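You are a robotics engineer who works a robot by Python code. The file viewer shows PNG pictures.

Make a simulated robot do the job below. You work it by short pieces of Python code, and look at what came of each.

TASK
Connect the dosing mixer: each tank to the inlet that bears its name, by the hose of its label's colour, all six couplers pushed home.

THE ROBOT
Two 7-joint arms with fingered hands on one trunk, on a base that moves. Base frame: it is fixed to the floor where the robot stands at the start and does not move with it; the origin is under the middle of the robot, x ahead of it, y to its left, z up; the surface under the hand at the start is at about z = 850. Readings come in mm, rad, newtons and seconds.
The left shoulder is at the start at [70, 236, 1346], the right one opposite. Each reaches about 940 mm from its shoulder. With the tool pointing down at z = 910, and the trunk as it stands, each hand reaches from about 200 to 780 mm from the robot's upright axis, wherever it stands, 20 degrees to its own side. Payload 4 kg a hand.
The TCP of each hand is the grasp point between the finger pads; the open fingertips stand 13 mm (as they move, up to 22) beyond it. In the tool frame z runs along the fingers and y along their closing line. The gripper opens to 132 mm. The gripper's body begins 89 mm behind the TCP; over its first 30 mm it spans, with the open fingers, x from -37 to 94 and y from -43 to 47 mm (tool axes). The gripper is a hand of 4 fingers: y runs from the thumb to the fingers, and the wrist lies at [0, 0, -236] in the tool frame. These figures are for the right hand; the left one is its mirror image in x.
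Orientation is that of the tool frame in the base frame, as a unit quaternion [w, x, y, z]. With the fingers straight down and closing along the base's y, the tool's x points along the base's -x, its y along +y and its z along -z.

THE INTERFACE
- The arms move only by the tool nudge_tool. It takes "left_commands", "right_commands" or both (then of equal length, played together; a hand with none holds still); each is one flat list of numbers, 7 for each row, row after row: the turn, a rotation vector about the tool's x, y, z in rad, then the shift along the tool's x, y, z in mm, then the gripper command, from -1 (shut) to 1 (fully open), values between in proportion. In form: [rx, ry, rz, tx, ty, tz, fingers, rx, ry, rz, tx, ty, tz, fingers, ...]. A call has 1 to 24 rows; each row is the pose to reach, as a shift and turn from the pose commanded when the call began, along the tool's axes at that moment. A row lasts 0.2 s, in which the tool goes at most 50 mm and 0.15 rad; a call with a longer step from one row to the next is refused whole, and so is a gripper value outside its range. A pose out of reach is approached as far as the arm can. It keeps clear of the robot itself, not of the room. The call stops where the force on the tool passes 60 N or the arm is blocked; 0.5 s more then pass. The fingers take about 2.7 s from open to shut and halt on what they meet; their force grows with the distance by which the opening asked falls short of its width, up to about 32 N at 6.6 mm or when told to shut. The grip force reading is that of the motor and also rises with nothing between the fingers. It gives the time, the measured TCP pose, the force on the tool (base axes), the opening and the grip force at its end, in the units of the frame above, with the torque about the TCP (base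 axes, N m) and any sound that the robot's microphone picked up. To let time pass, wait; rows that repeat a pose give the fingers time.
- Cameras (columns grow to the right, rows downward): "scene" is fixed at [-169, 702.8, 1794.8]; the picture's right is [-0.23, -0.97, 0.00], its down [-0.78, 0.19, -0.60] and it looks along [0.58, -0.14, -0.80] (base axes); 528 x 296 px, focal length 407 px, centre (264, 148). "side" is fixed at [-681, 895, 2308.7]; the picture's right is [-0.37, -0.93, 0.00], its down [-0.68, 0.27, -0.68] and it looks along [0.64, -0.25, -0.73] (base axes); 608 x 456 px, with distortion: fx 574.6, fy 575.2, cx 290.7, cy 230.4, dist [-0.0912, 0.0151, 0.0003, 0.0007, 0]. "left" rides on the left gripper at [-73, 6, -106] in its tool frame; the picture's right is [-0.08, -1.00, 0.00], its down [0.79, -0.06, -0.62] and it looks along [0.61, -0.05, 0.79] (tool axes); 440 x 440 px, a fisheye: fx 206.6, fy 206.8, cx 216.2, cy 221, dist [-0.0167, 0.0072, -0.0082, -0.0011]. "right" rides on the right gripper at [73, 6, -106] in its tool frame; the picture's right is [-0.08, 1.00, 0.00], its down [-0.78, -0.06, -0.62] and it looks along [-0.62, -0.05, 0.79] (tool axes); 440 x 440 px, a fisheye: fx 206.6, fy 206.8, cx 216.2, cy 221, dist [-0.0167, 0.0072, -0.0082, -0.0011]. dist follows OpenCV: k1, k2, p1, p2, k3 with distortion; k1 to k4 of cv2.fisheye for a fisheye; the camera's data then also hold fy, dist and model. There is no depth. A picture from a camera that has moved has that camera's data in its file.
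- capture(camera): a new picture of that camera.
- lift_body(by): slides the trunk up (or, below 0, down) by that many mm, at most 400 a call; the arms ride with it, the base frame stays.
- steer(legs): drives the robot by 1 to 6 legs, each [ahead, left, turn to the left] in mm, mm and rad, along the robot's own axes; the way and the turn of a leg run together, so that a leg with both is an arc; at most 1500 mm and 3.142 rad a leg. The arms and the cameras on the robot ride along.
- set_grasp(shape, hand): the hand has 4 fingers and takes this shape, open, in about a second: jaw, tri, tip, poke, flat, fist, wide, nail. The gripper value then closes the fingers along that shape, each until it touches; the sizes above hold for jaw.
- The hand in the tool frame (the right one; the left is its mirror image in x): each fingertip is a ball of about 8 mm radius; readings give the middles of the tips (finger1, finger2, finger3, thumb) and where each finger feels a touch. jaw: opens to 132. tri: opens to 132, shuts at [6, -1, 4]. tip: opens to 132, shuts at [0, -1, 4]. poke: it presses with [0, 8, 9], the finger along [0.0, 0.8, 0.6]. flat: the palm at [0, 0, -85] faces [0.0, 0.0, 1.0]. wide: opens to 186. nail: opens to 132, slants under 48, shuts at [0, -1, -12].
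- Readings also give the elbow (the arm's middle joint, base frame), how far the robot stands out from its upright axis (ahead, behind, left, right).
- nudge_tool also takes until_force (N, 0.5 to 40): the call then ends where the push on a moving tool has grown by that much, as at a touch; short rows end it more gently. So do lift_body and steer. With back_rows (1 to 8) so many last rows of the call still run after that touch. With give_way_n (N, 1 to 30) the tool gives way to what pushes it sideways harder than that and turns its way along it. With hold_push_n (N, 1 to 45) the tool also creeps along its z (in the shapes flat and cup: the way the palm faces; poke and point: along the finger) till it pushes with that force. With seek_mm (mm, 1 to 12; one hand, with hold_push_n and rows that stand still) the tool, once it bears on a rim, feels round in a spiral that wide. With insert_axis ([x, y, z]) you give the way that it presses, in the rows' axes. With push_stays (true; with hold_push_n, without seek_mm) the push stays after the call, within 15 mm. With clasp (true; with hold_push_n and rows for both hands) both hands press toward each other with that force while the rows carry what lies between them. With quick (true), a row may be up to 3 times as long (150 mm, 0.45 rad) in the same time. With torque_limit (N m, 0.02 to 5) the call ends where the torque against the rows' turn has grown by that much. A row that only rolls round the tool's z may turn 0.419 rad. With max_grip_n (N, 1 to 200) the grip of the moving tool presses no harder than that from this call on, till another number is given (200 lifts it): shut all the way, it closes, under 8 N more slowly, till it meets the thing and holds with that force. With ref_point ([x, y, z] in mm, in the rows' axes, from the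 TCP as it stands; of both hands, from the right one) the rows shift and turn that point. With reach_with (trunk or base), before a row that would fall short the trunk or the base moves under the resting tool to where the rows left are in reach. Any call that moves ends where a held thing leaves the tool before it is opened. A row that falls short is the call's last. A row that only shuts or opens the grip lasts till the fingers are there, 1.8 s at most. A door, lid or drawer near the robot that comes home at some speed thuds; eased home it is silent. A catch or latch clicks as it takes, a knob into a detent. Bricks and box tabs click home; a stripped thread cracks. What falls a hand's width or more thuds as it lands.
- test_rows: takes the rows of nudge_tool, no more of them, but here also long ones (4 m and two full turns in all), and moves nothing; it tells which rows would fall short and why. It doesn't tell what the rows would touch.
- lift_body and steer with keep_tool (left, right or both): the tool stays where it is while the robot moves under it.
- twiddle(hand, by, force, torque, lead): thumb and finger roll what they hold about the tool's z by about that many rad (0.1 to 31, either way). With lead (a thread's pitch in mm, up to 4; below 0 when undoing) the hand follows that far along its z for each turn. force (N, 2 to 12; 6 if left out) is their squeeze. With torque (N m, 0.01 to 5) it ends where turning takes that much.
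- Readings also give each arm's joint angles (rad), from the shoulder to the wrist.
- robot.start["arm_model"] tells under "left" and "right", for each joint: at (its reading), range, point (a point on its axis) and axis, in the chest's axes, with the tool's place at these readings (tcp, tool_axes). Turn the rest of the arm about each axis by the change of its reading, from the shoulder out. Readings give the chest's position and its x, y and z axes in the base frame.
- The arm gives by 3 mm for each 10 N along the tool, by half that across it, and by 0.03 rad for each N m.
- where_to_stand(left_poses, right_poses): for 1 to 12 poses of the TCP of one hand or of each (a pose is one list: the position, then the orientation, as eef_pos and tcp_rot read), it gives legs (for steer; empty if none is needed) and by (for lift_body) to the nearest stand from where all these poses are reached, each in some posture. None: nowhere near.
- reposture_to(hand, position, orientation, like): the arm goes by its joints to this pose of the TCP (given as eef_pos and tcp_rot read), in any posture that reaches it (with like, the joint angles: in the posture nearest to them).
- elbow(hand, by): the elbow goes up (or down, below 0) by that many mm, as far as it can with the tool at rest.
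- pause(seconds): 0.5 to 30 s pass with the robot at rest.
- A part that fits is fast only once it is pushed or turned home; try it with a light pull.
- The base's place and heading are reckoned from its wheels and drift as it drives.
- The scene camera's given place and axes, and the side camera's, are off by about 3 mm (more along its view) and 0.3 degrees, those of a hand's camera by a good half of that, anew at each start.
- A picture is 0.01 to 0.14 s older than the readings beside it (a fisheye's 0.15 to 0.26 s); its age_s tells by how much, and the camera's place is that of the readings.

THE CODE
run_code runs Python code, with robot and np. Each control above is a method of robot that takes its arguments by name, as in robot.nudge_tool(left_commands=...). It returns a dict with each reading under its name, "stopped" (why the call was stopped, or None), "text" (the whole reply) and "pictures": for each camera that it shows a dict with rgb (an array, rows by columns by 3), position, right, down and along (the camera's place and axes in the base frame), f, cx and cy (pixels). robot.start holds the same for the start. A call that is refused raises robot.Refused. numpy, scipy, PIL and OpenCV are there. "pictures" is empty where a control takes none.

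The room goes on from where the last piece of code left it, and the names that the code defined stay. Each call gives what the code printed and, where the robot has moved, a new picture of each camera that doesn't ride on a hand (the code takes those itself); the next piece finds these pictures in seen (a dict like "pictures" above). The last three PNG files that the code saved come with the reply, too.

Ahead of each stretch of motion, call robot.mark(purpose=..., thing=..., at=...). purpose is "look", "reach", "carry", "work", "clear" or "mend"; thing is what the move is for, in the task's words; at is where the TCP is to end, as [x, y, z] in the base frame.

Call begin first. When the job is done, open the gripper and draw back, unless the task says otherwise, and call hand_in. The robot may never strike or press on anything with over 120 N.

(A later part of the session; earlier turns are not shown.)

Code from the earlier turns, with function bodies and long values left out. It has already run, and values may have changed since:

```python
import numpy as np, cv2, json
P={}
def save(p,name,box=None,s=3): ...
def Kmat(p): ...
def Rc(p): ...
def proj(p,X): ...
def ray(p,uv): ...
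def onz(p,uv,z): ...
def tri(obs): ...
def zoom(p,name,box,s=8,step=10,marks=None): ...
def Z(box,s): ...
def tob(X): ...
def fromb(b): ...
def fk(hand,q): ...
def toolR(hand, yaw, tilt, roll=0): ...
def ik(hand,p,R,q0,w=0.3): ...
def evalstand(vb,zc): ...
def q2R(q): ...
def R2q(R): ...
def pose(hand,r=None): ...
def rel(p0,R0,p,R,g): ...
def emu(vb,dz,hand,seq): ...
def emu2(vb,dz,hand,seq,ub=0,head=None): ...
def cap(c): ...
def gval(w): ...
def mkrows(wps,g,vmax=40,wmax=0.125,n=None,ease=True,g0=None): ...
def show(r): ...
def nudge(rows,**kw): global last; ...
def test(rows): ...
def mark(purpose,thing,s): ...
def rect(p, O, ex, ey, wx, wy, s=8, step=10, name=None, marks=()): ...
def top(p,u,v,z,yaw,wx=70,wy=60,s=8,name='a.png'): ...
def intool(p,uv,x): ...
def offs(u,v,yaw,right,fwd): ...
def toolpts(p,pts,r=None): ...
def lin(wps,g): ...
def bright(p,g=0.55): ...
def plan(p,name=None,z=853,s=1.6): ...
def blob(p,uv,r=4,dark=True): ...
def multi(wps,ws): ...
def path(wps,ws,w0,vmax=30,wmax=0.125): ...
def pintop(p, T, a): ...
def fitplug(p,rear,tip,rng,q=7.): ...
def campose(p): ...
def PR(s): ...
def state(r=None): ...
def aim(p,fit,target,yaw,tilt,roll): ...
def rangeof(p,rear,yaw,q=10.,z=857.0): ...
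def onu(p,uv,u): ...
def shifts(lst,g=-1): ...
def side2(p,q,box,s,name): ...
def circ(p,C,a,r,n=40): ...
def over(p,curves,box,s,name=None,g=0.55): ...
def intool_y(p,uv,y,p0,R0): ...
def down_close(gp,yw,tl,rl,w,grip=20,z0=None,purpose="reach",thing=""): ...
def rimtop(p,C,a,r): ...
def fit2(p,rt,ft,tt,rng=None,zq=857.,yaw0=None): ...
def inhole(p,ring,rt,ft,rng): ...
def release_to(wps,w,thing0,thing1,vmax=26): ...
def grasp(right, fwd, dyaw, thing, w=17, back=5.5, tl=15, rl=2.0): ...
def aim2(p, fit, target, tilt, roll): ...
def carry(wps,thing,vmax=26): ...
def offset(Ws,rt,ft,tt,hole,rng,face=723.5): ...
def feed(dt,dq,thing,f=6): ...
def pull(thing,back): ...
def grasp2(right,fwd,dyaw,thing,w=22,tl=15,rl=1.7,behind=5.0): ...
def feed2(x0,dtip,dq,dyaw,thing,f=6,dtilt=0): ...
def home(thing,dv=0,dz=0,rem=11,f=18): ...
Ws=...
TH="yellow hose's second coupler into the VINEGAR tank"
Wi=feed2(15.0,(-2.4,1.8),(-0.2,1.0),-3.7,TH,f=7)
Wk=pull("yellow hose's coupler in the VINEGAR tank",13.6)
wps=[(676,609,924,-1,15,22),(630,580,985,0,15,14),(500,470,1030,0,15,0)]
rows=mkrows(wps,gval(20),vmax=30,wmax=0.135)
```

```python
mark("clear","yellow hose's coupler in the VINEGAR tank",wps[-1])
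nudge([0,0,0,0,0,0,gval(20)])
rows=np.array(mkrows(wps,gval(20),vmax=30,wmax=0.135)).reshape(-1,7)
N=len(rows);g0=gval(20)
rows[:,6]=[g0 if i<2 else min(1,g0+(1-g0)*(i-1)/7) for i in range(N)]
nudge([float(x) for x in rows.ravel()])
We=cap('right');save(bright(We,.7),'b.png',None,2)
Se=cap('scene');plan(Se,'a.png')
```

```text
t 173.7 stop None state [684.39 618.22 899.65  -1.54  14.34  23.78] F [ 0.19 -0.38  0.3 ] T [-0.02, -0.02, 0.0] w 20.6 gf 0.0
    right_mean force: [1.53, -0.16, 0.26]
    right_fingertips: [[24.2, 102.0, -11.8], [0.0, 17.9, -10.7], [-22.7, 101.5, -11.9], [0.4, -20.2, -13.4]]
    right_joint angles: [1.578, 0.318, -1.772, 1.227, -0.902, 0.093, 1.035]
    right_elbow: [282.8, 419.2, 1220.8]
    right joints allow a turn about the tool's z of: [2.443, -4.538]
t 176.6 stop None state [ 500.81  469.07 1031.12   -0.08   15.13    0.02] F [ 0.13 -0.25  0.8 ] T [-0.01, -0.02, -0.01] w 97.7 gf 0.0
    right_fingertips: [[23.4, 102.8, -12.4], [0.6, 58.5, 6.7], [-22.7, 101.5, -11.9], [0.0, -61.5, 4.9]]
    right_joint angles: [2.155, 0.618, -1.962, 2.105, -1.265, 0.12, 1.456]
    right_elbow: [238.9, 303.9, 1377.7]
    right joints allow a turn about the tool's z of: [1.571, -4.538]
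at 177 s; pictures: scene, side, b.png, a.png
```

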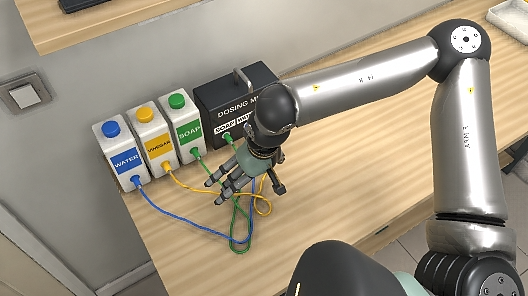

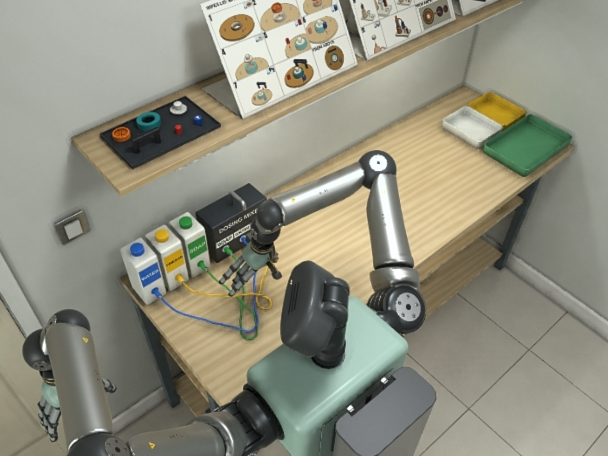

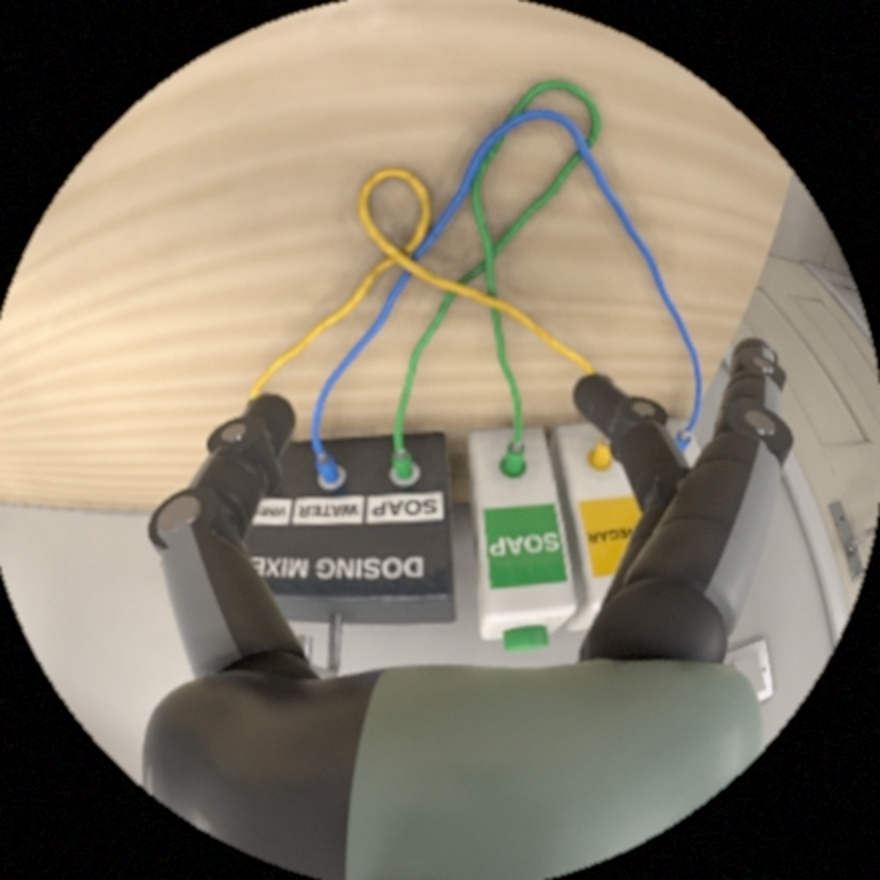

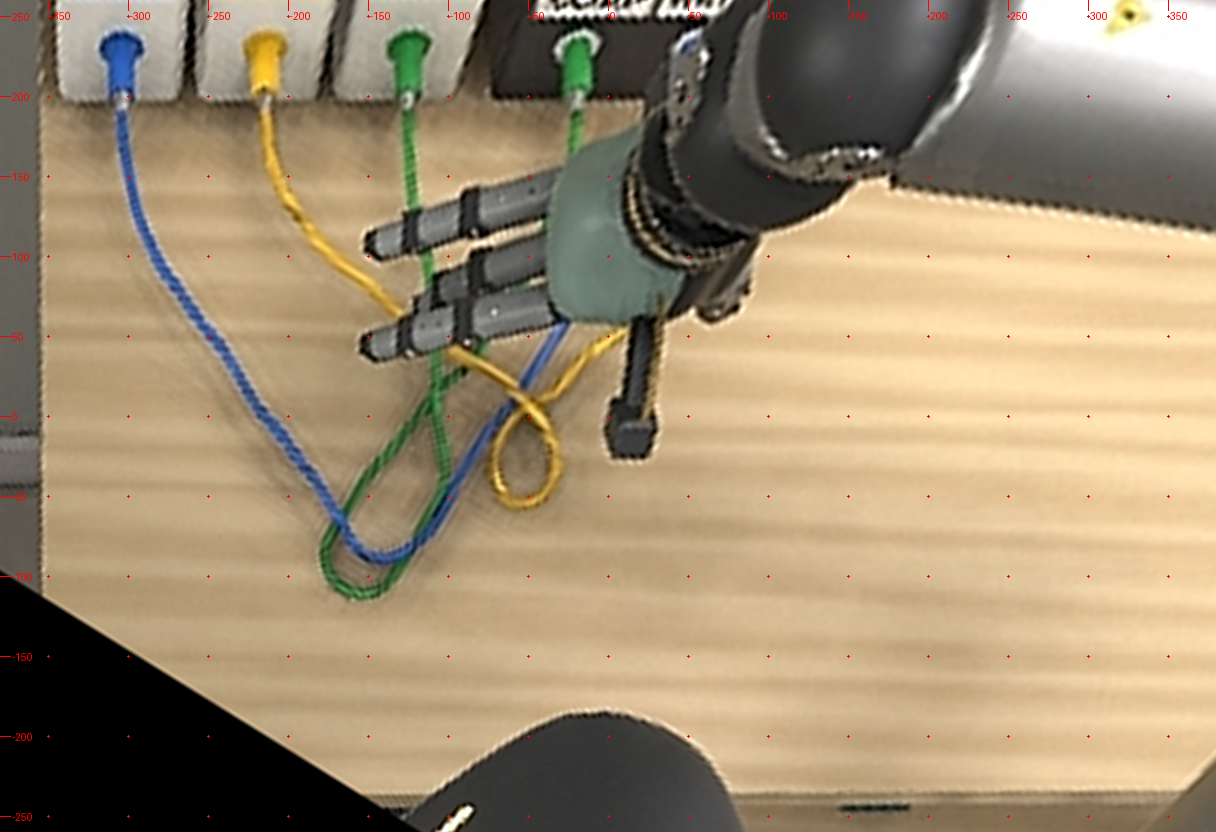

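```python
from PIL import Image
Sd=cap('side');Lf=cap('left')
def crop(p,box,k): 
    im=Image.fromarray(np.asarray(p['rgb']).astype(np.uint8)).crop(box);return im.resize((im.width*k,im.height*k),Image.BICUBIC)
a=crop(P['scene'],(80,50,300,210),4);b=crop(Se,(80,50,300,210),4)
im=Image.new('RGB',(a.width,a.height*2));im.paste(a,(0,0));im.paste(b,(0,a.height));im.save('a.png')
crop(Sd,(110,175,300,345),6).save('b.png')
crop(We,(100,170,370,330),5).rotate(180).save('c.png')
print(proj(Lf,fromb(np.array([710,292,899.]))), proj(We,fromb(np.array([710,292,899.]))), proj(We,fromb(np.array([680,292,899.]))),proj(We,fromb(np.array([650,292,893.]))))
```

```text
[[450.99  97.4 ]] [[129.77 236.63]] [[123.45 227.77]] [[117.45 215.08]]
at 177 s; pictures: a.png, b.png, c.png
```

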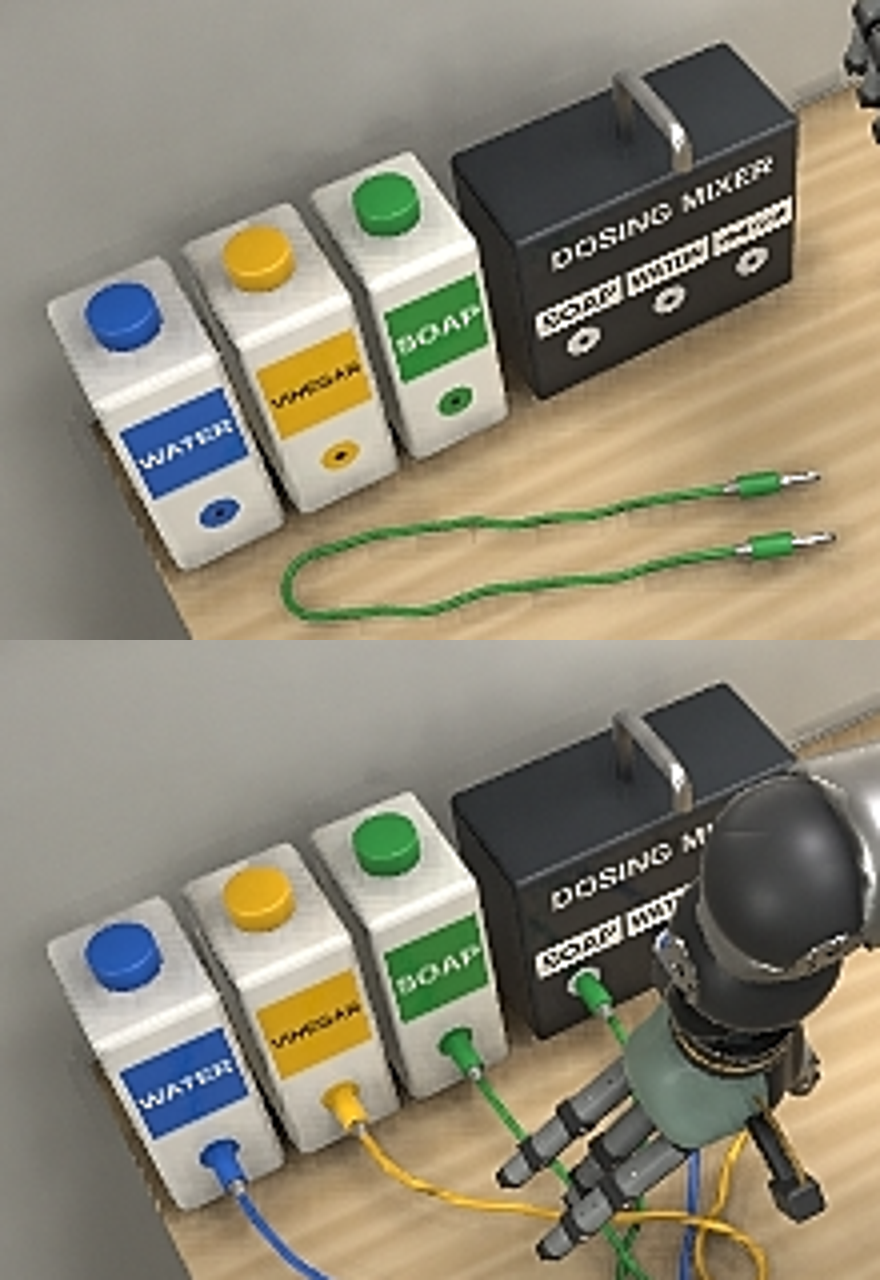

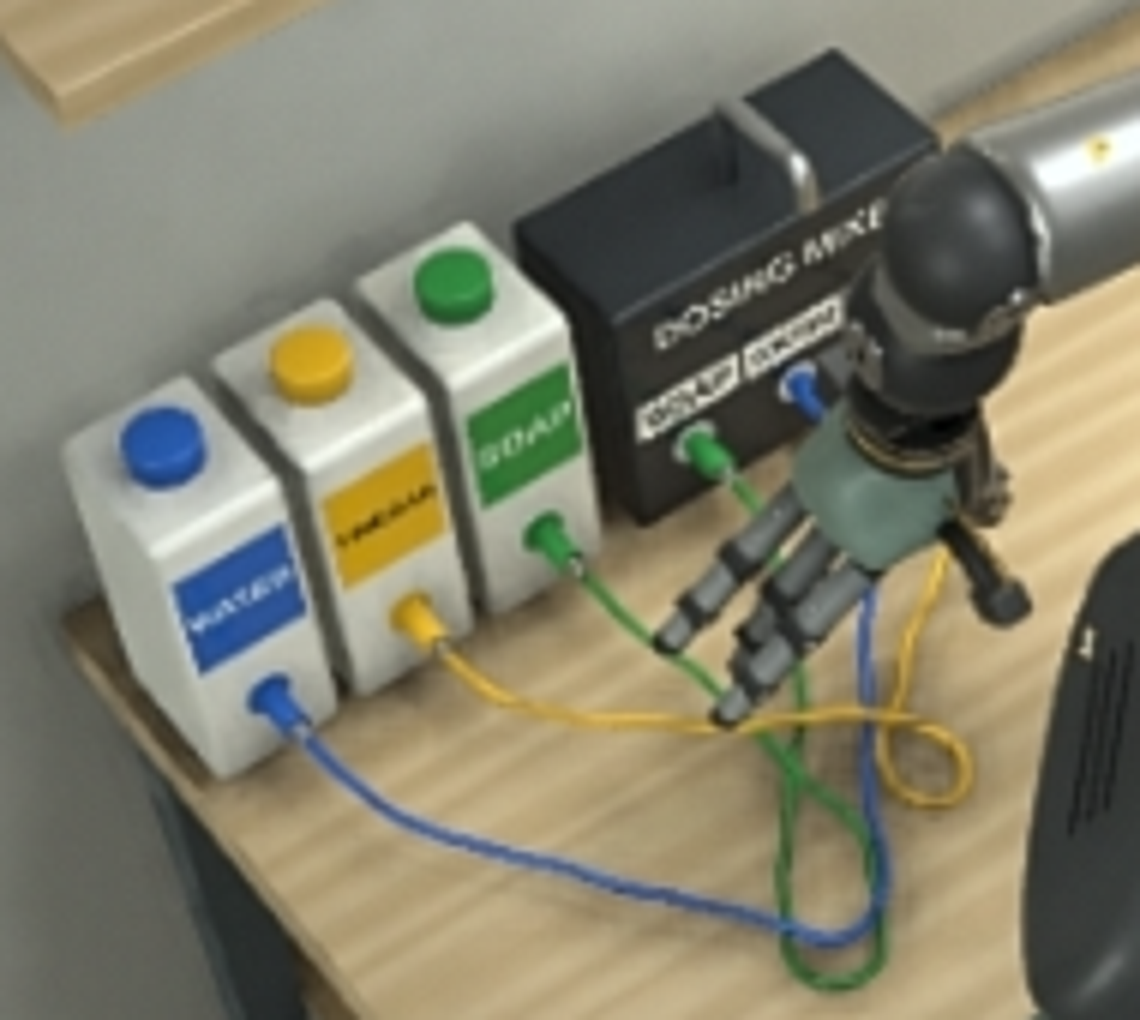

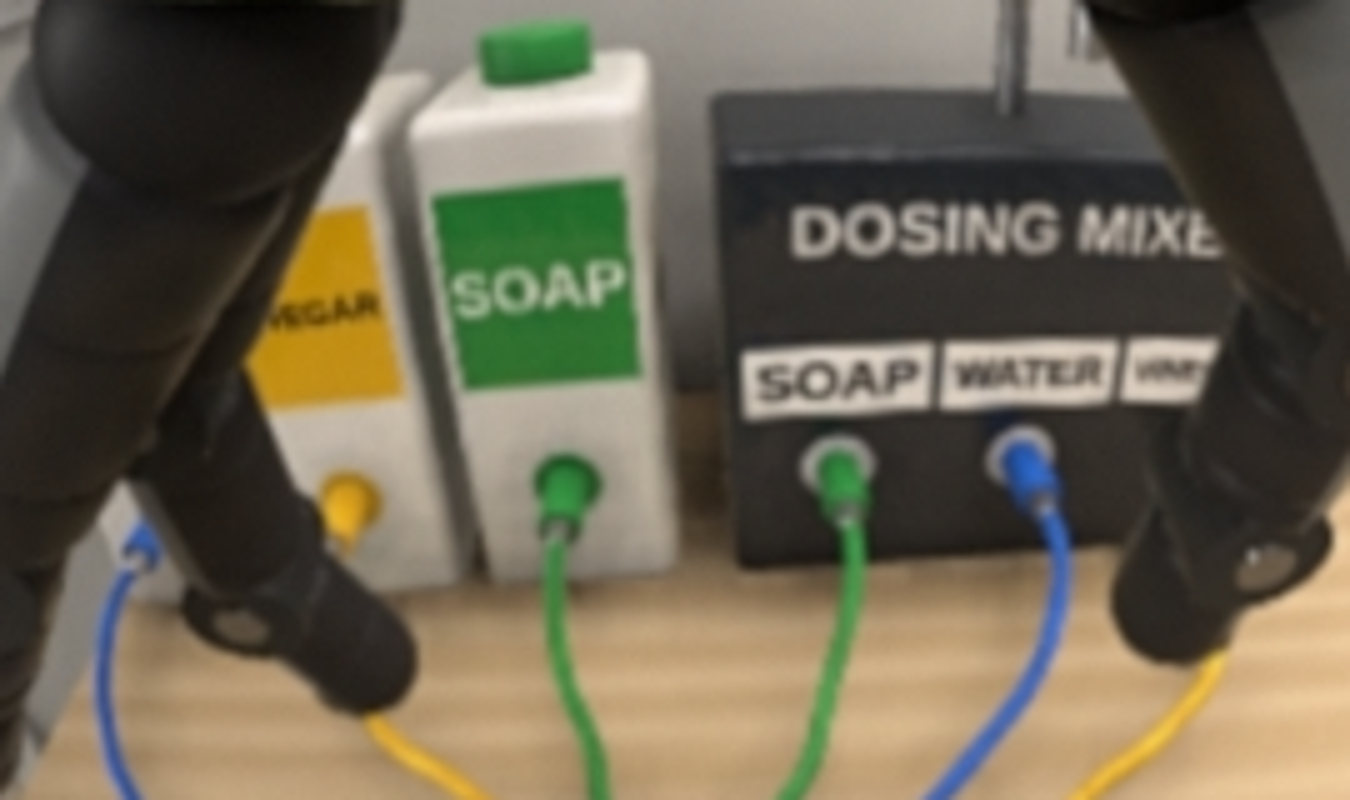

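```python
for nm,p in (('Ws',Ws),('Wi',Wi),('Wk',Wk)):
    print(nm,[np.round(proj(p,fromb(np.array([u,v,899.])))[0],1) for u,v in ((723,292),(690,292),(723,363),(690,363),(723,433))])
ims=[crop(bright(p,.6) if isinstance(bright(p,.6),dict) else p,(0,180,150,300),7) for p in (Ws,Wk)]
im=Image.new('RGB',(ims[0].width,ims[0].height*2));im.paste(ims[0],(0,0));im.paste(ims[1],(0,ims[0].height));im.save('a.png')
```

```text
Ws [array([ -2.5, 341.6]), array([-17. , 332.9]), array([ 18.4, 339. ]), array([ -0.1, 330.3]), array([ 51.7, 332.2])]
Wi [array([ -5.6, 338.2]), array([-20.5, 328.8]), array([ 12.5, 334. ]), array([ -7.2, 324.1]), array([ 42.9, 325.1])]
Wk [array([-10.4, 335.1]), array([-25. , 325.1]), array([  6.3, 330.8]), array([-13.4, 320. ]), array([ 35.4, 321.7])]
at 177 s; pictures: a.png
```

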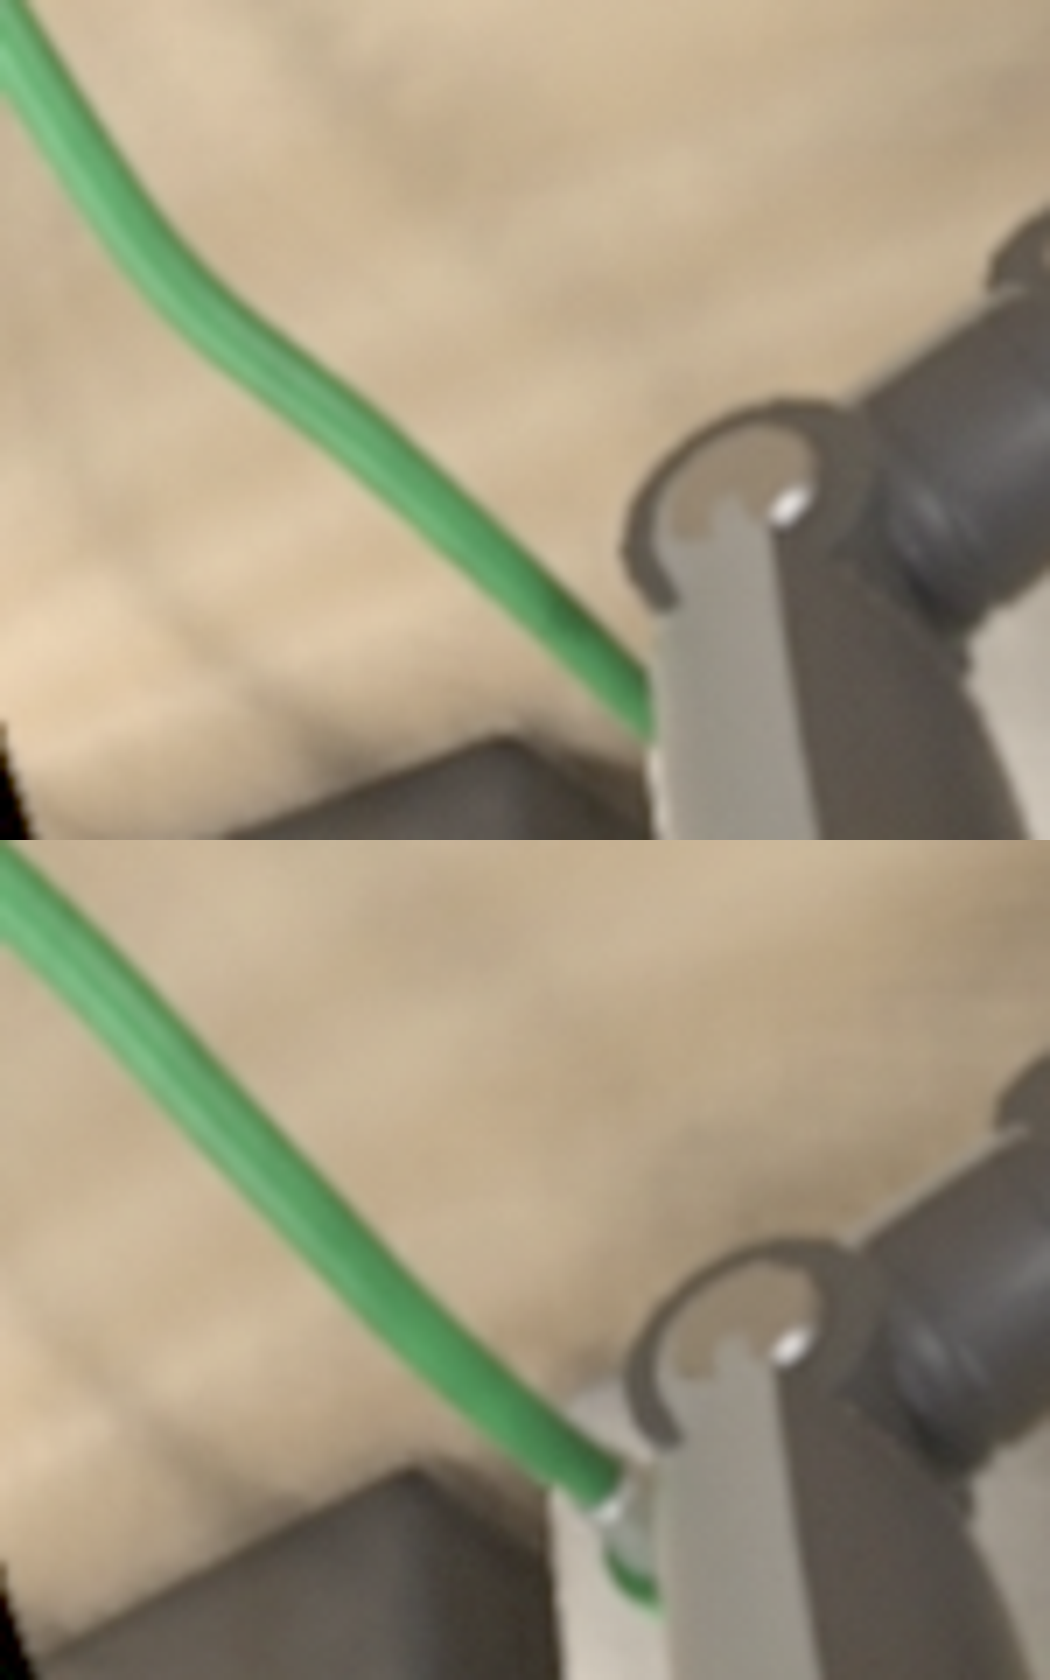

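```python
w2=[(410,385,1030,0,15,0)]
rows=mkrows(w2,1,vmax=32)
t=robot.test_rows(right_commands=rows)['text'];print(t)
if 'every row' in t:
    mark("clear","the dosing mixer's hoses",w2[-1]);nudge(rows)
We=cap('right');Se=cap('scene')
crop(Se,(80,50,320,270),5).save('a.png')
crop(We,(100,170,370,330),5).rotate(180).save('c.png')
```

```text
every row is in reach
right fingertips at the last pose, as now bent (base frame): [[212.0, 587.0, 1024.0], [246.0, 568.0, 1014.0], [255.0, 600.0, 1036.0], [292.0, 429.0, 1014.0]]
t 178.6 stop None state [ 408.32  386.54 1029.12   -0.08   15.13    0.02] F [-0.32 -0.32  0.3 ] T [0.0, 0.0, -0.02] w 131.8 gf 0.1
    right_fingertips: [[23.4, 102.8, -12.4], [0.0, 74.5, 5.2], [-22.7, 101.5, -11.9], [-0.2, -76.3, 2.6]]
    right_joint angles: [2.337, 0.942, -2.065, 2.47, -1.297, 0.119, 1.471]
    right_elbow: [185.5, 190.4, 1373.6]
    right joints allow a turn about the tool's z of: [1.396, -4.363]
at 179 s; pictures: scene, side, a.png, c.png
```

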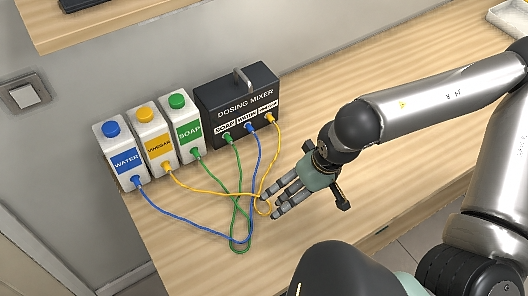

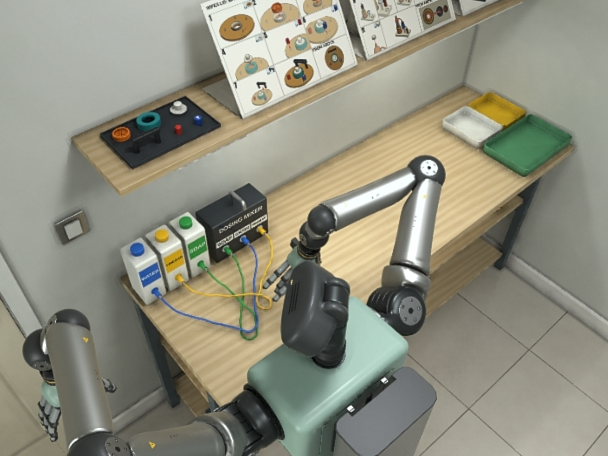

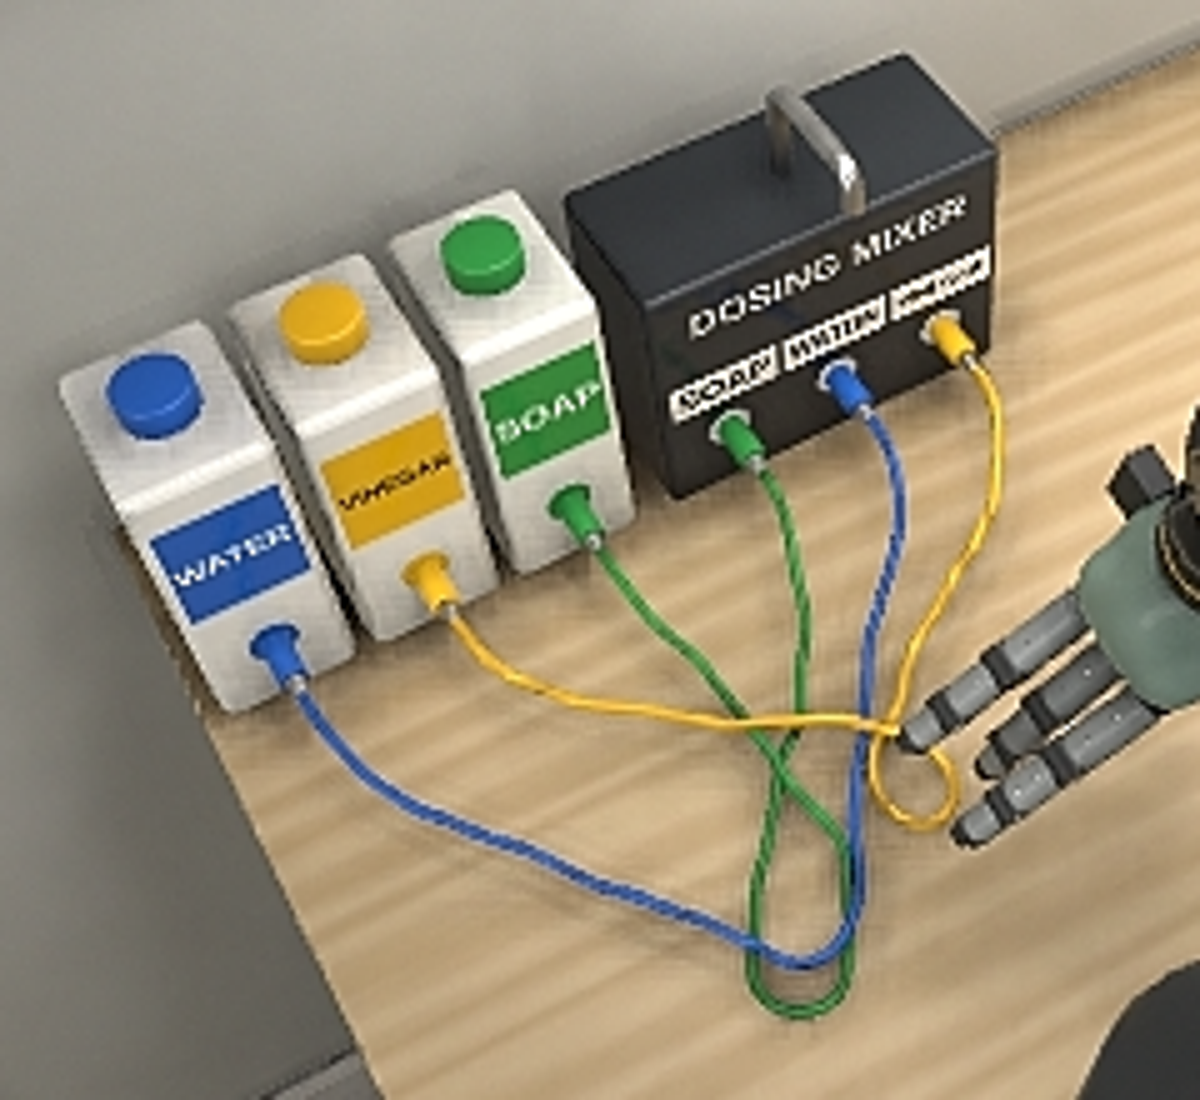

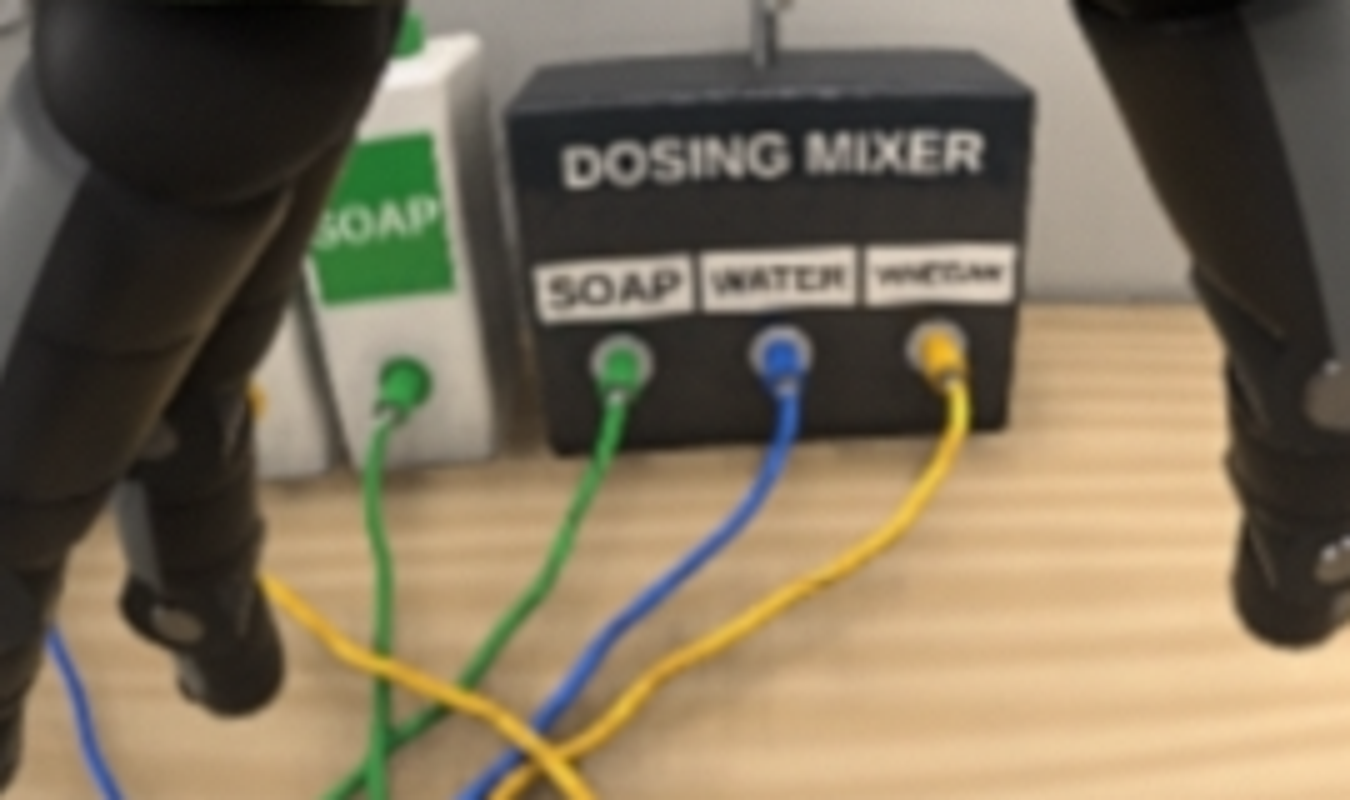

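Request:
hand_in()

```text
Handed in.
```

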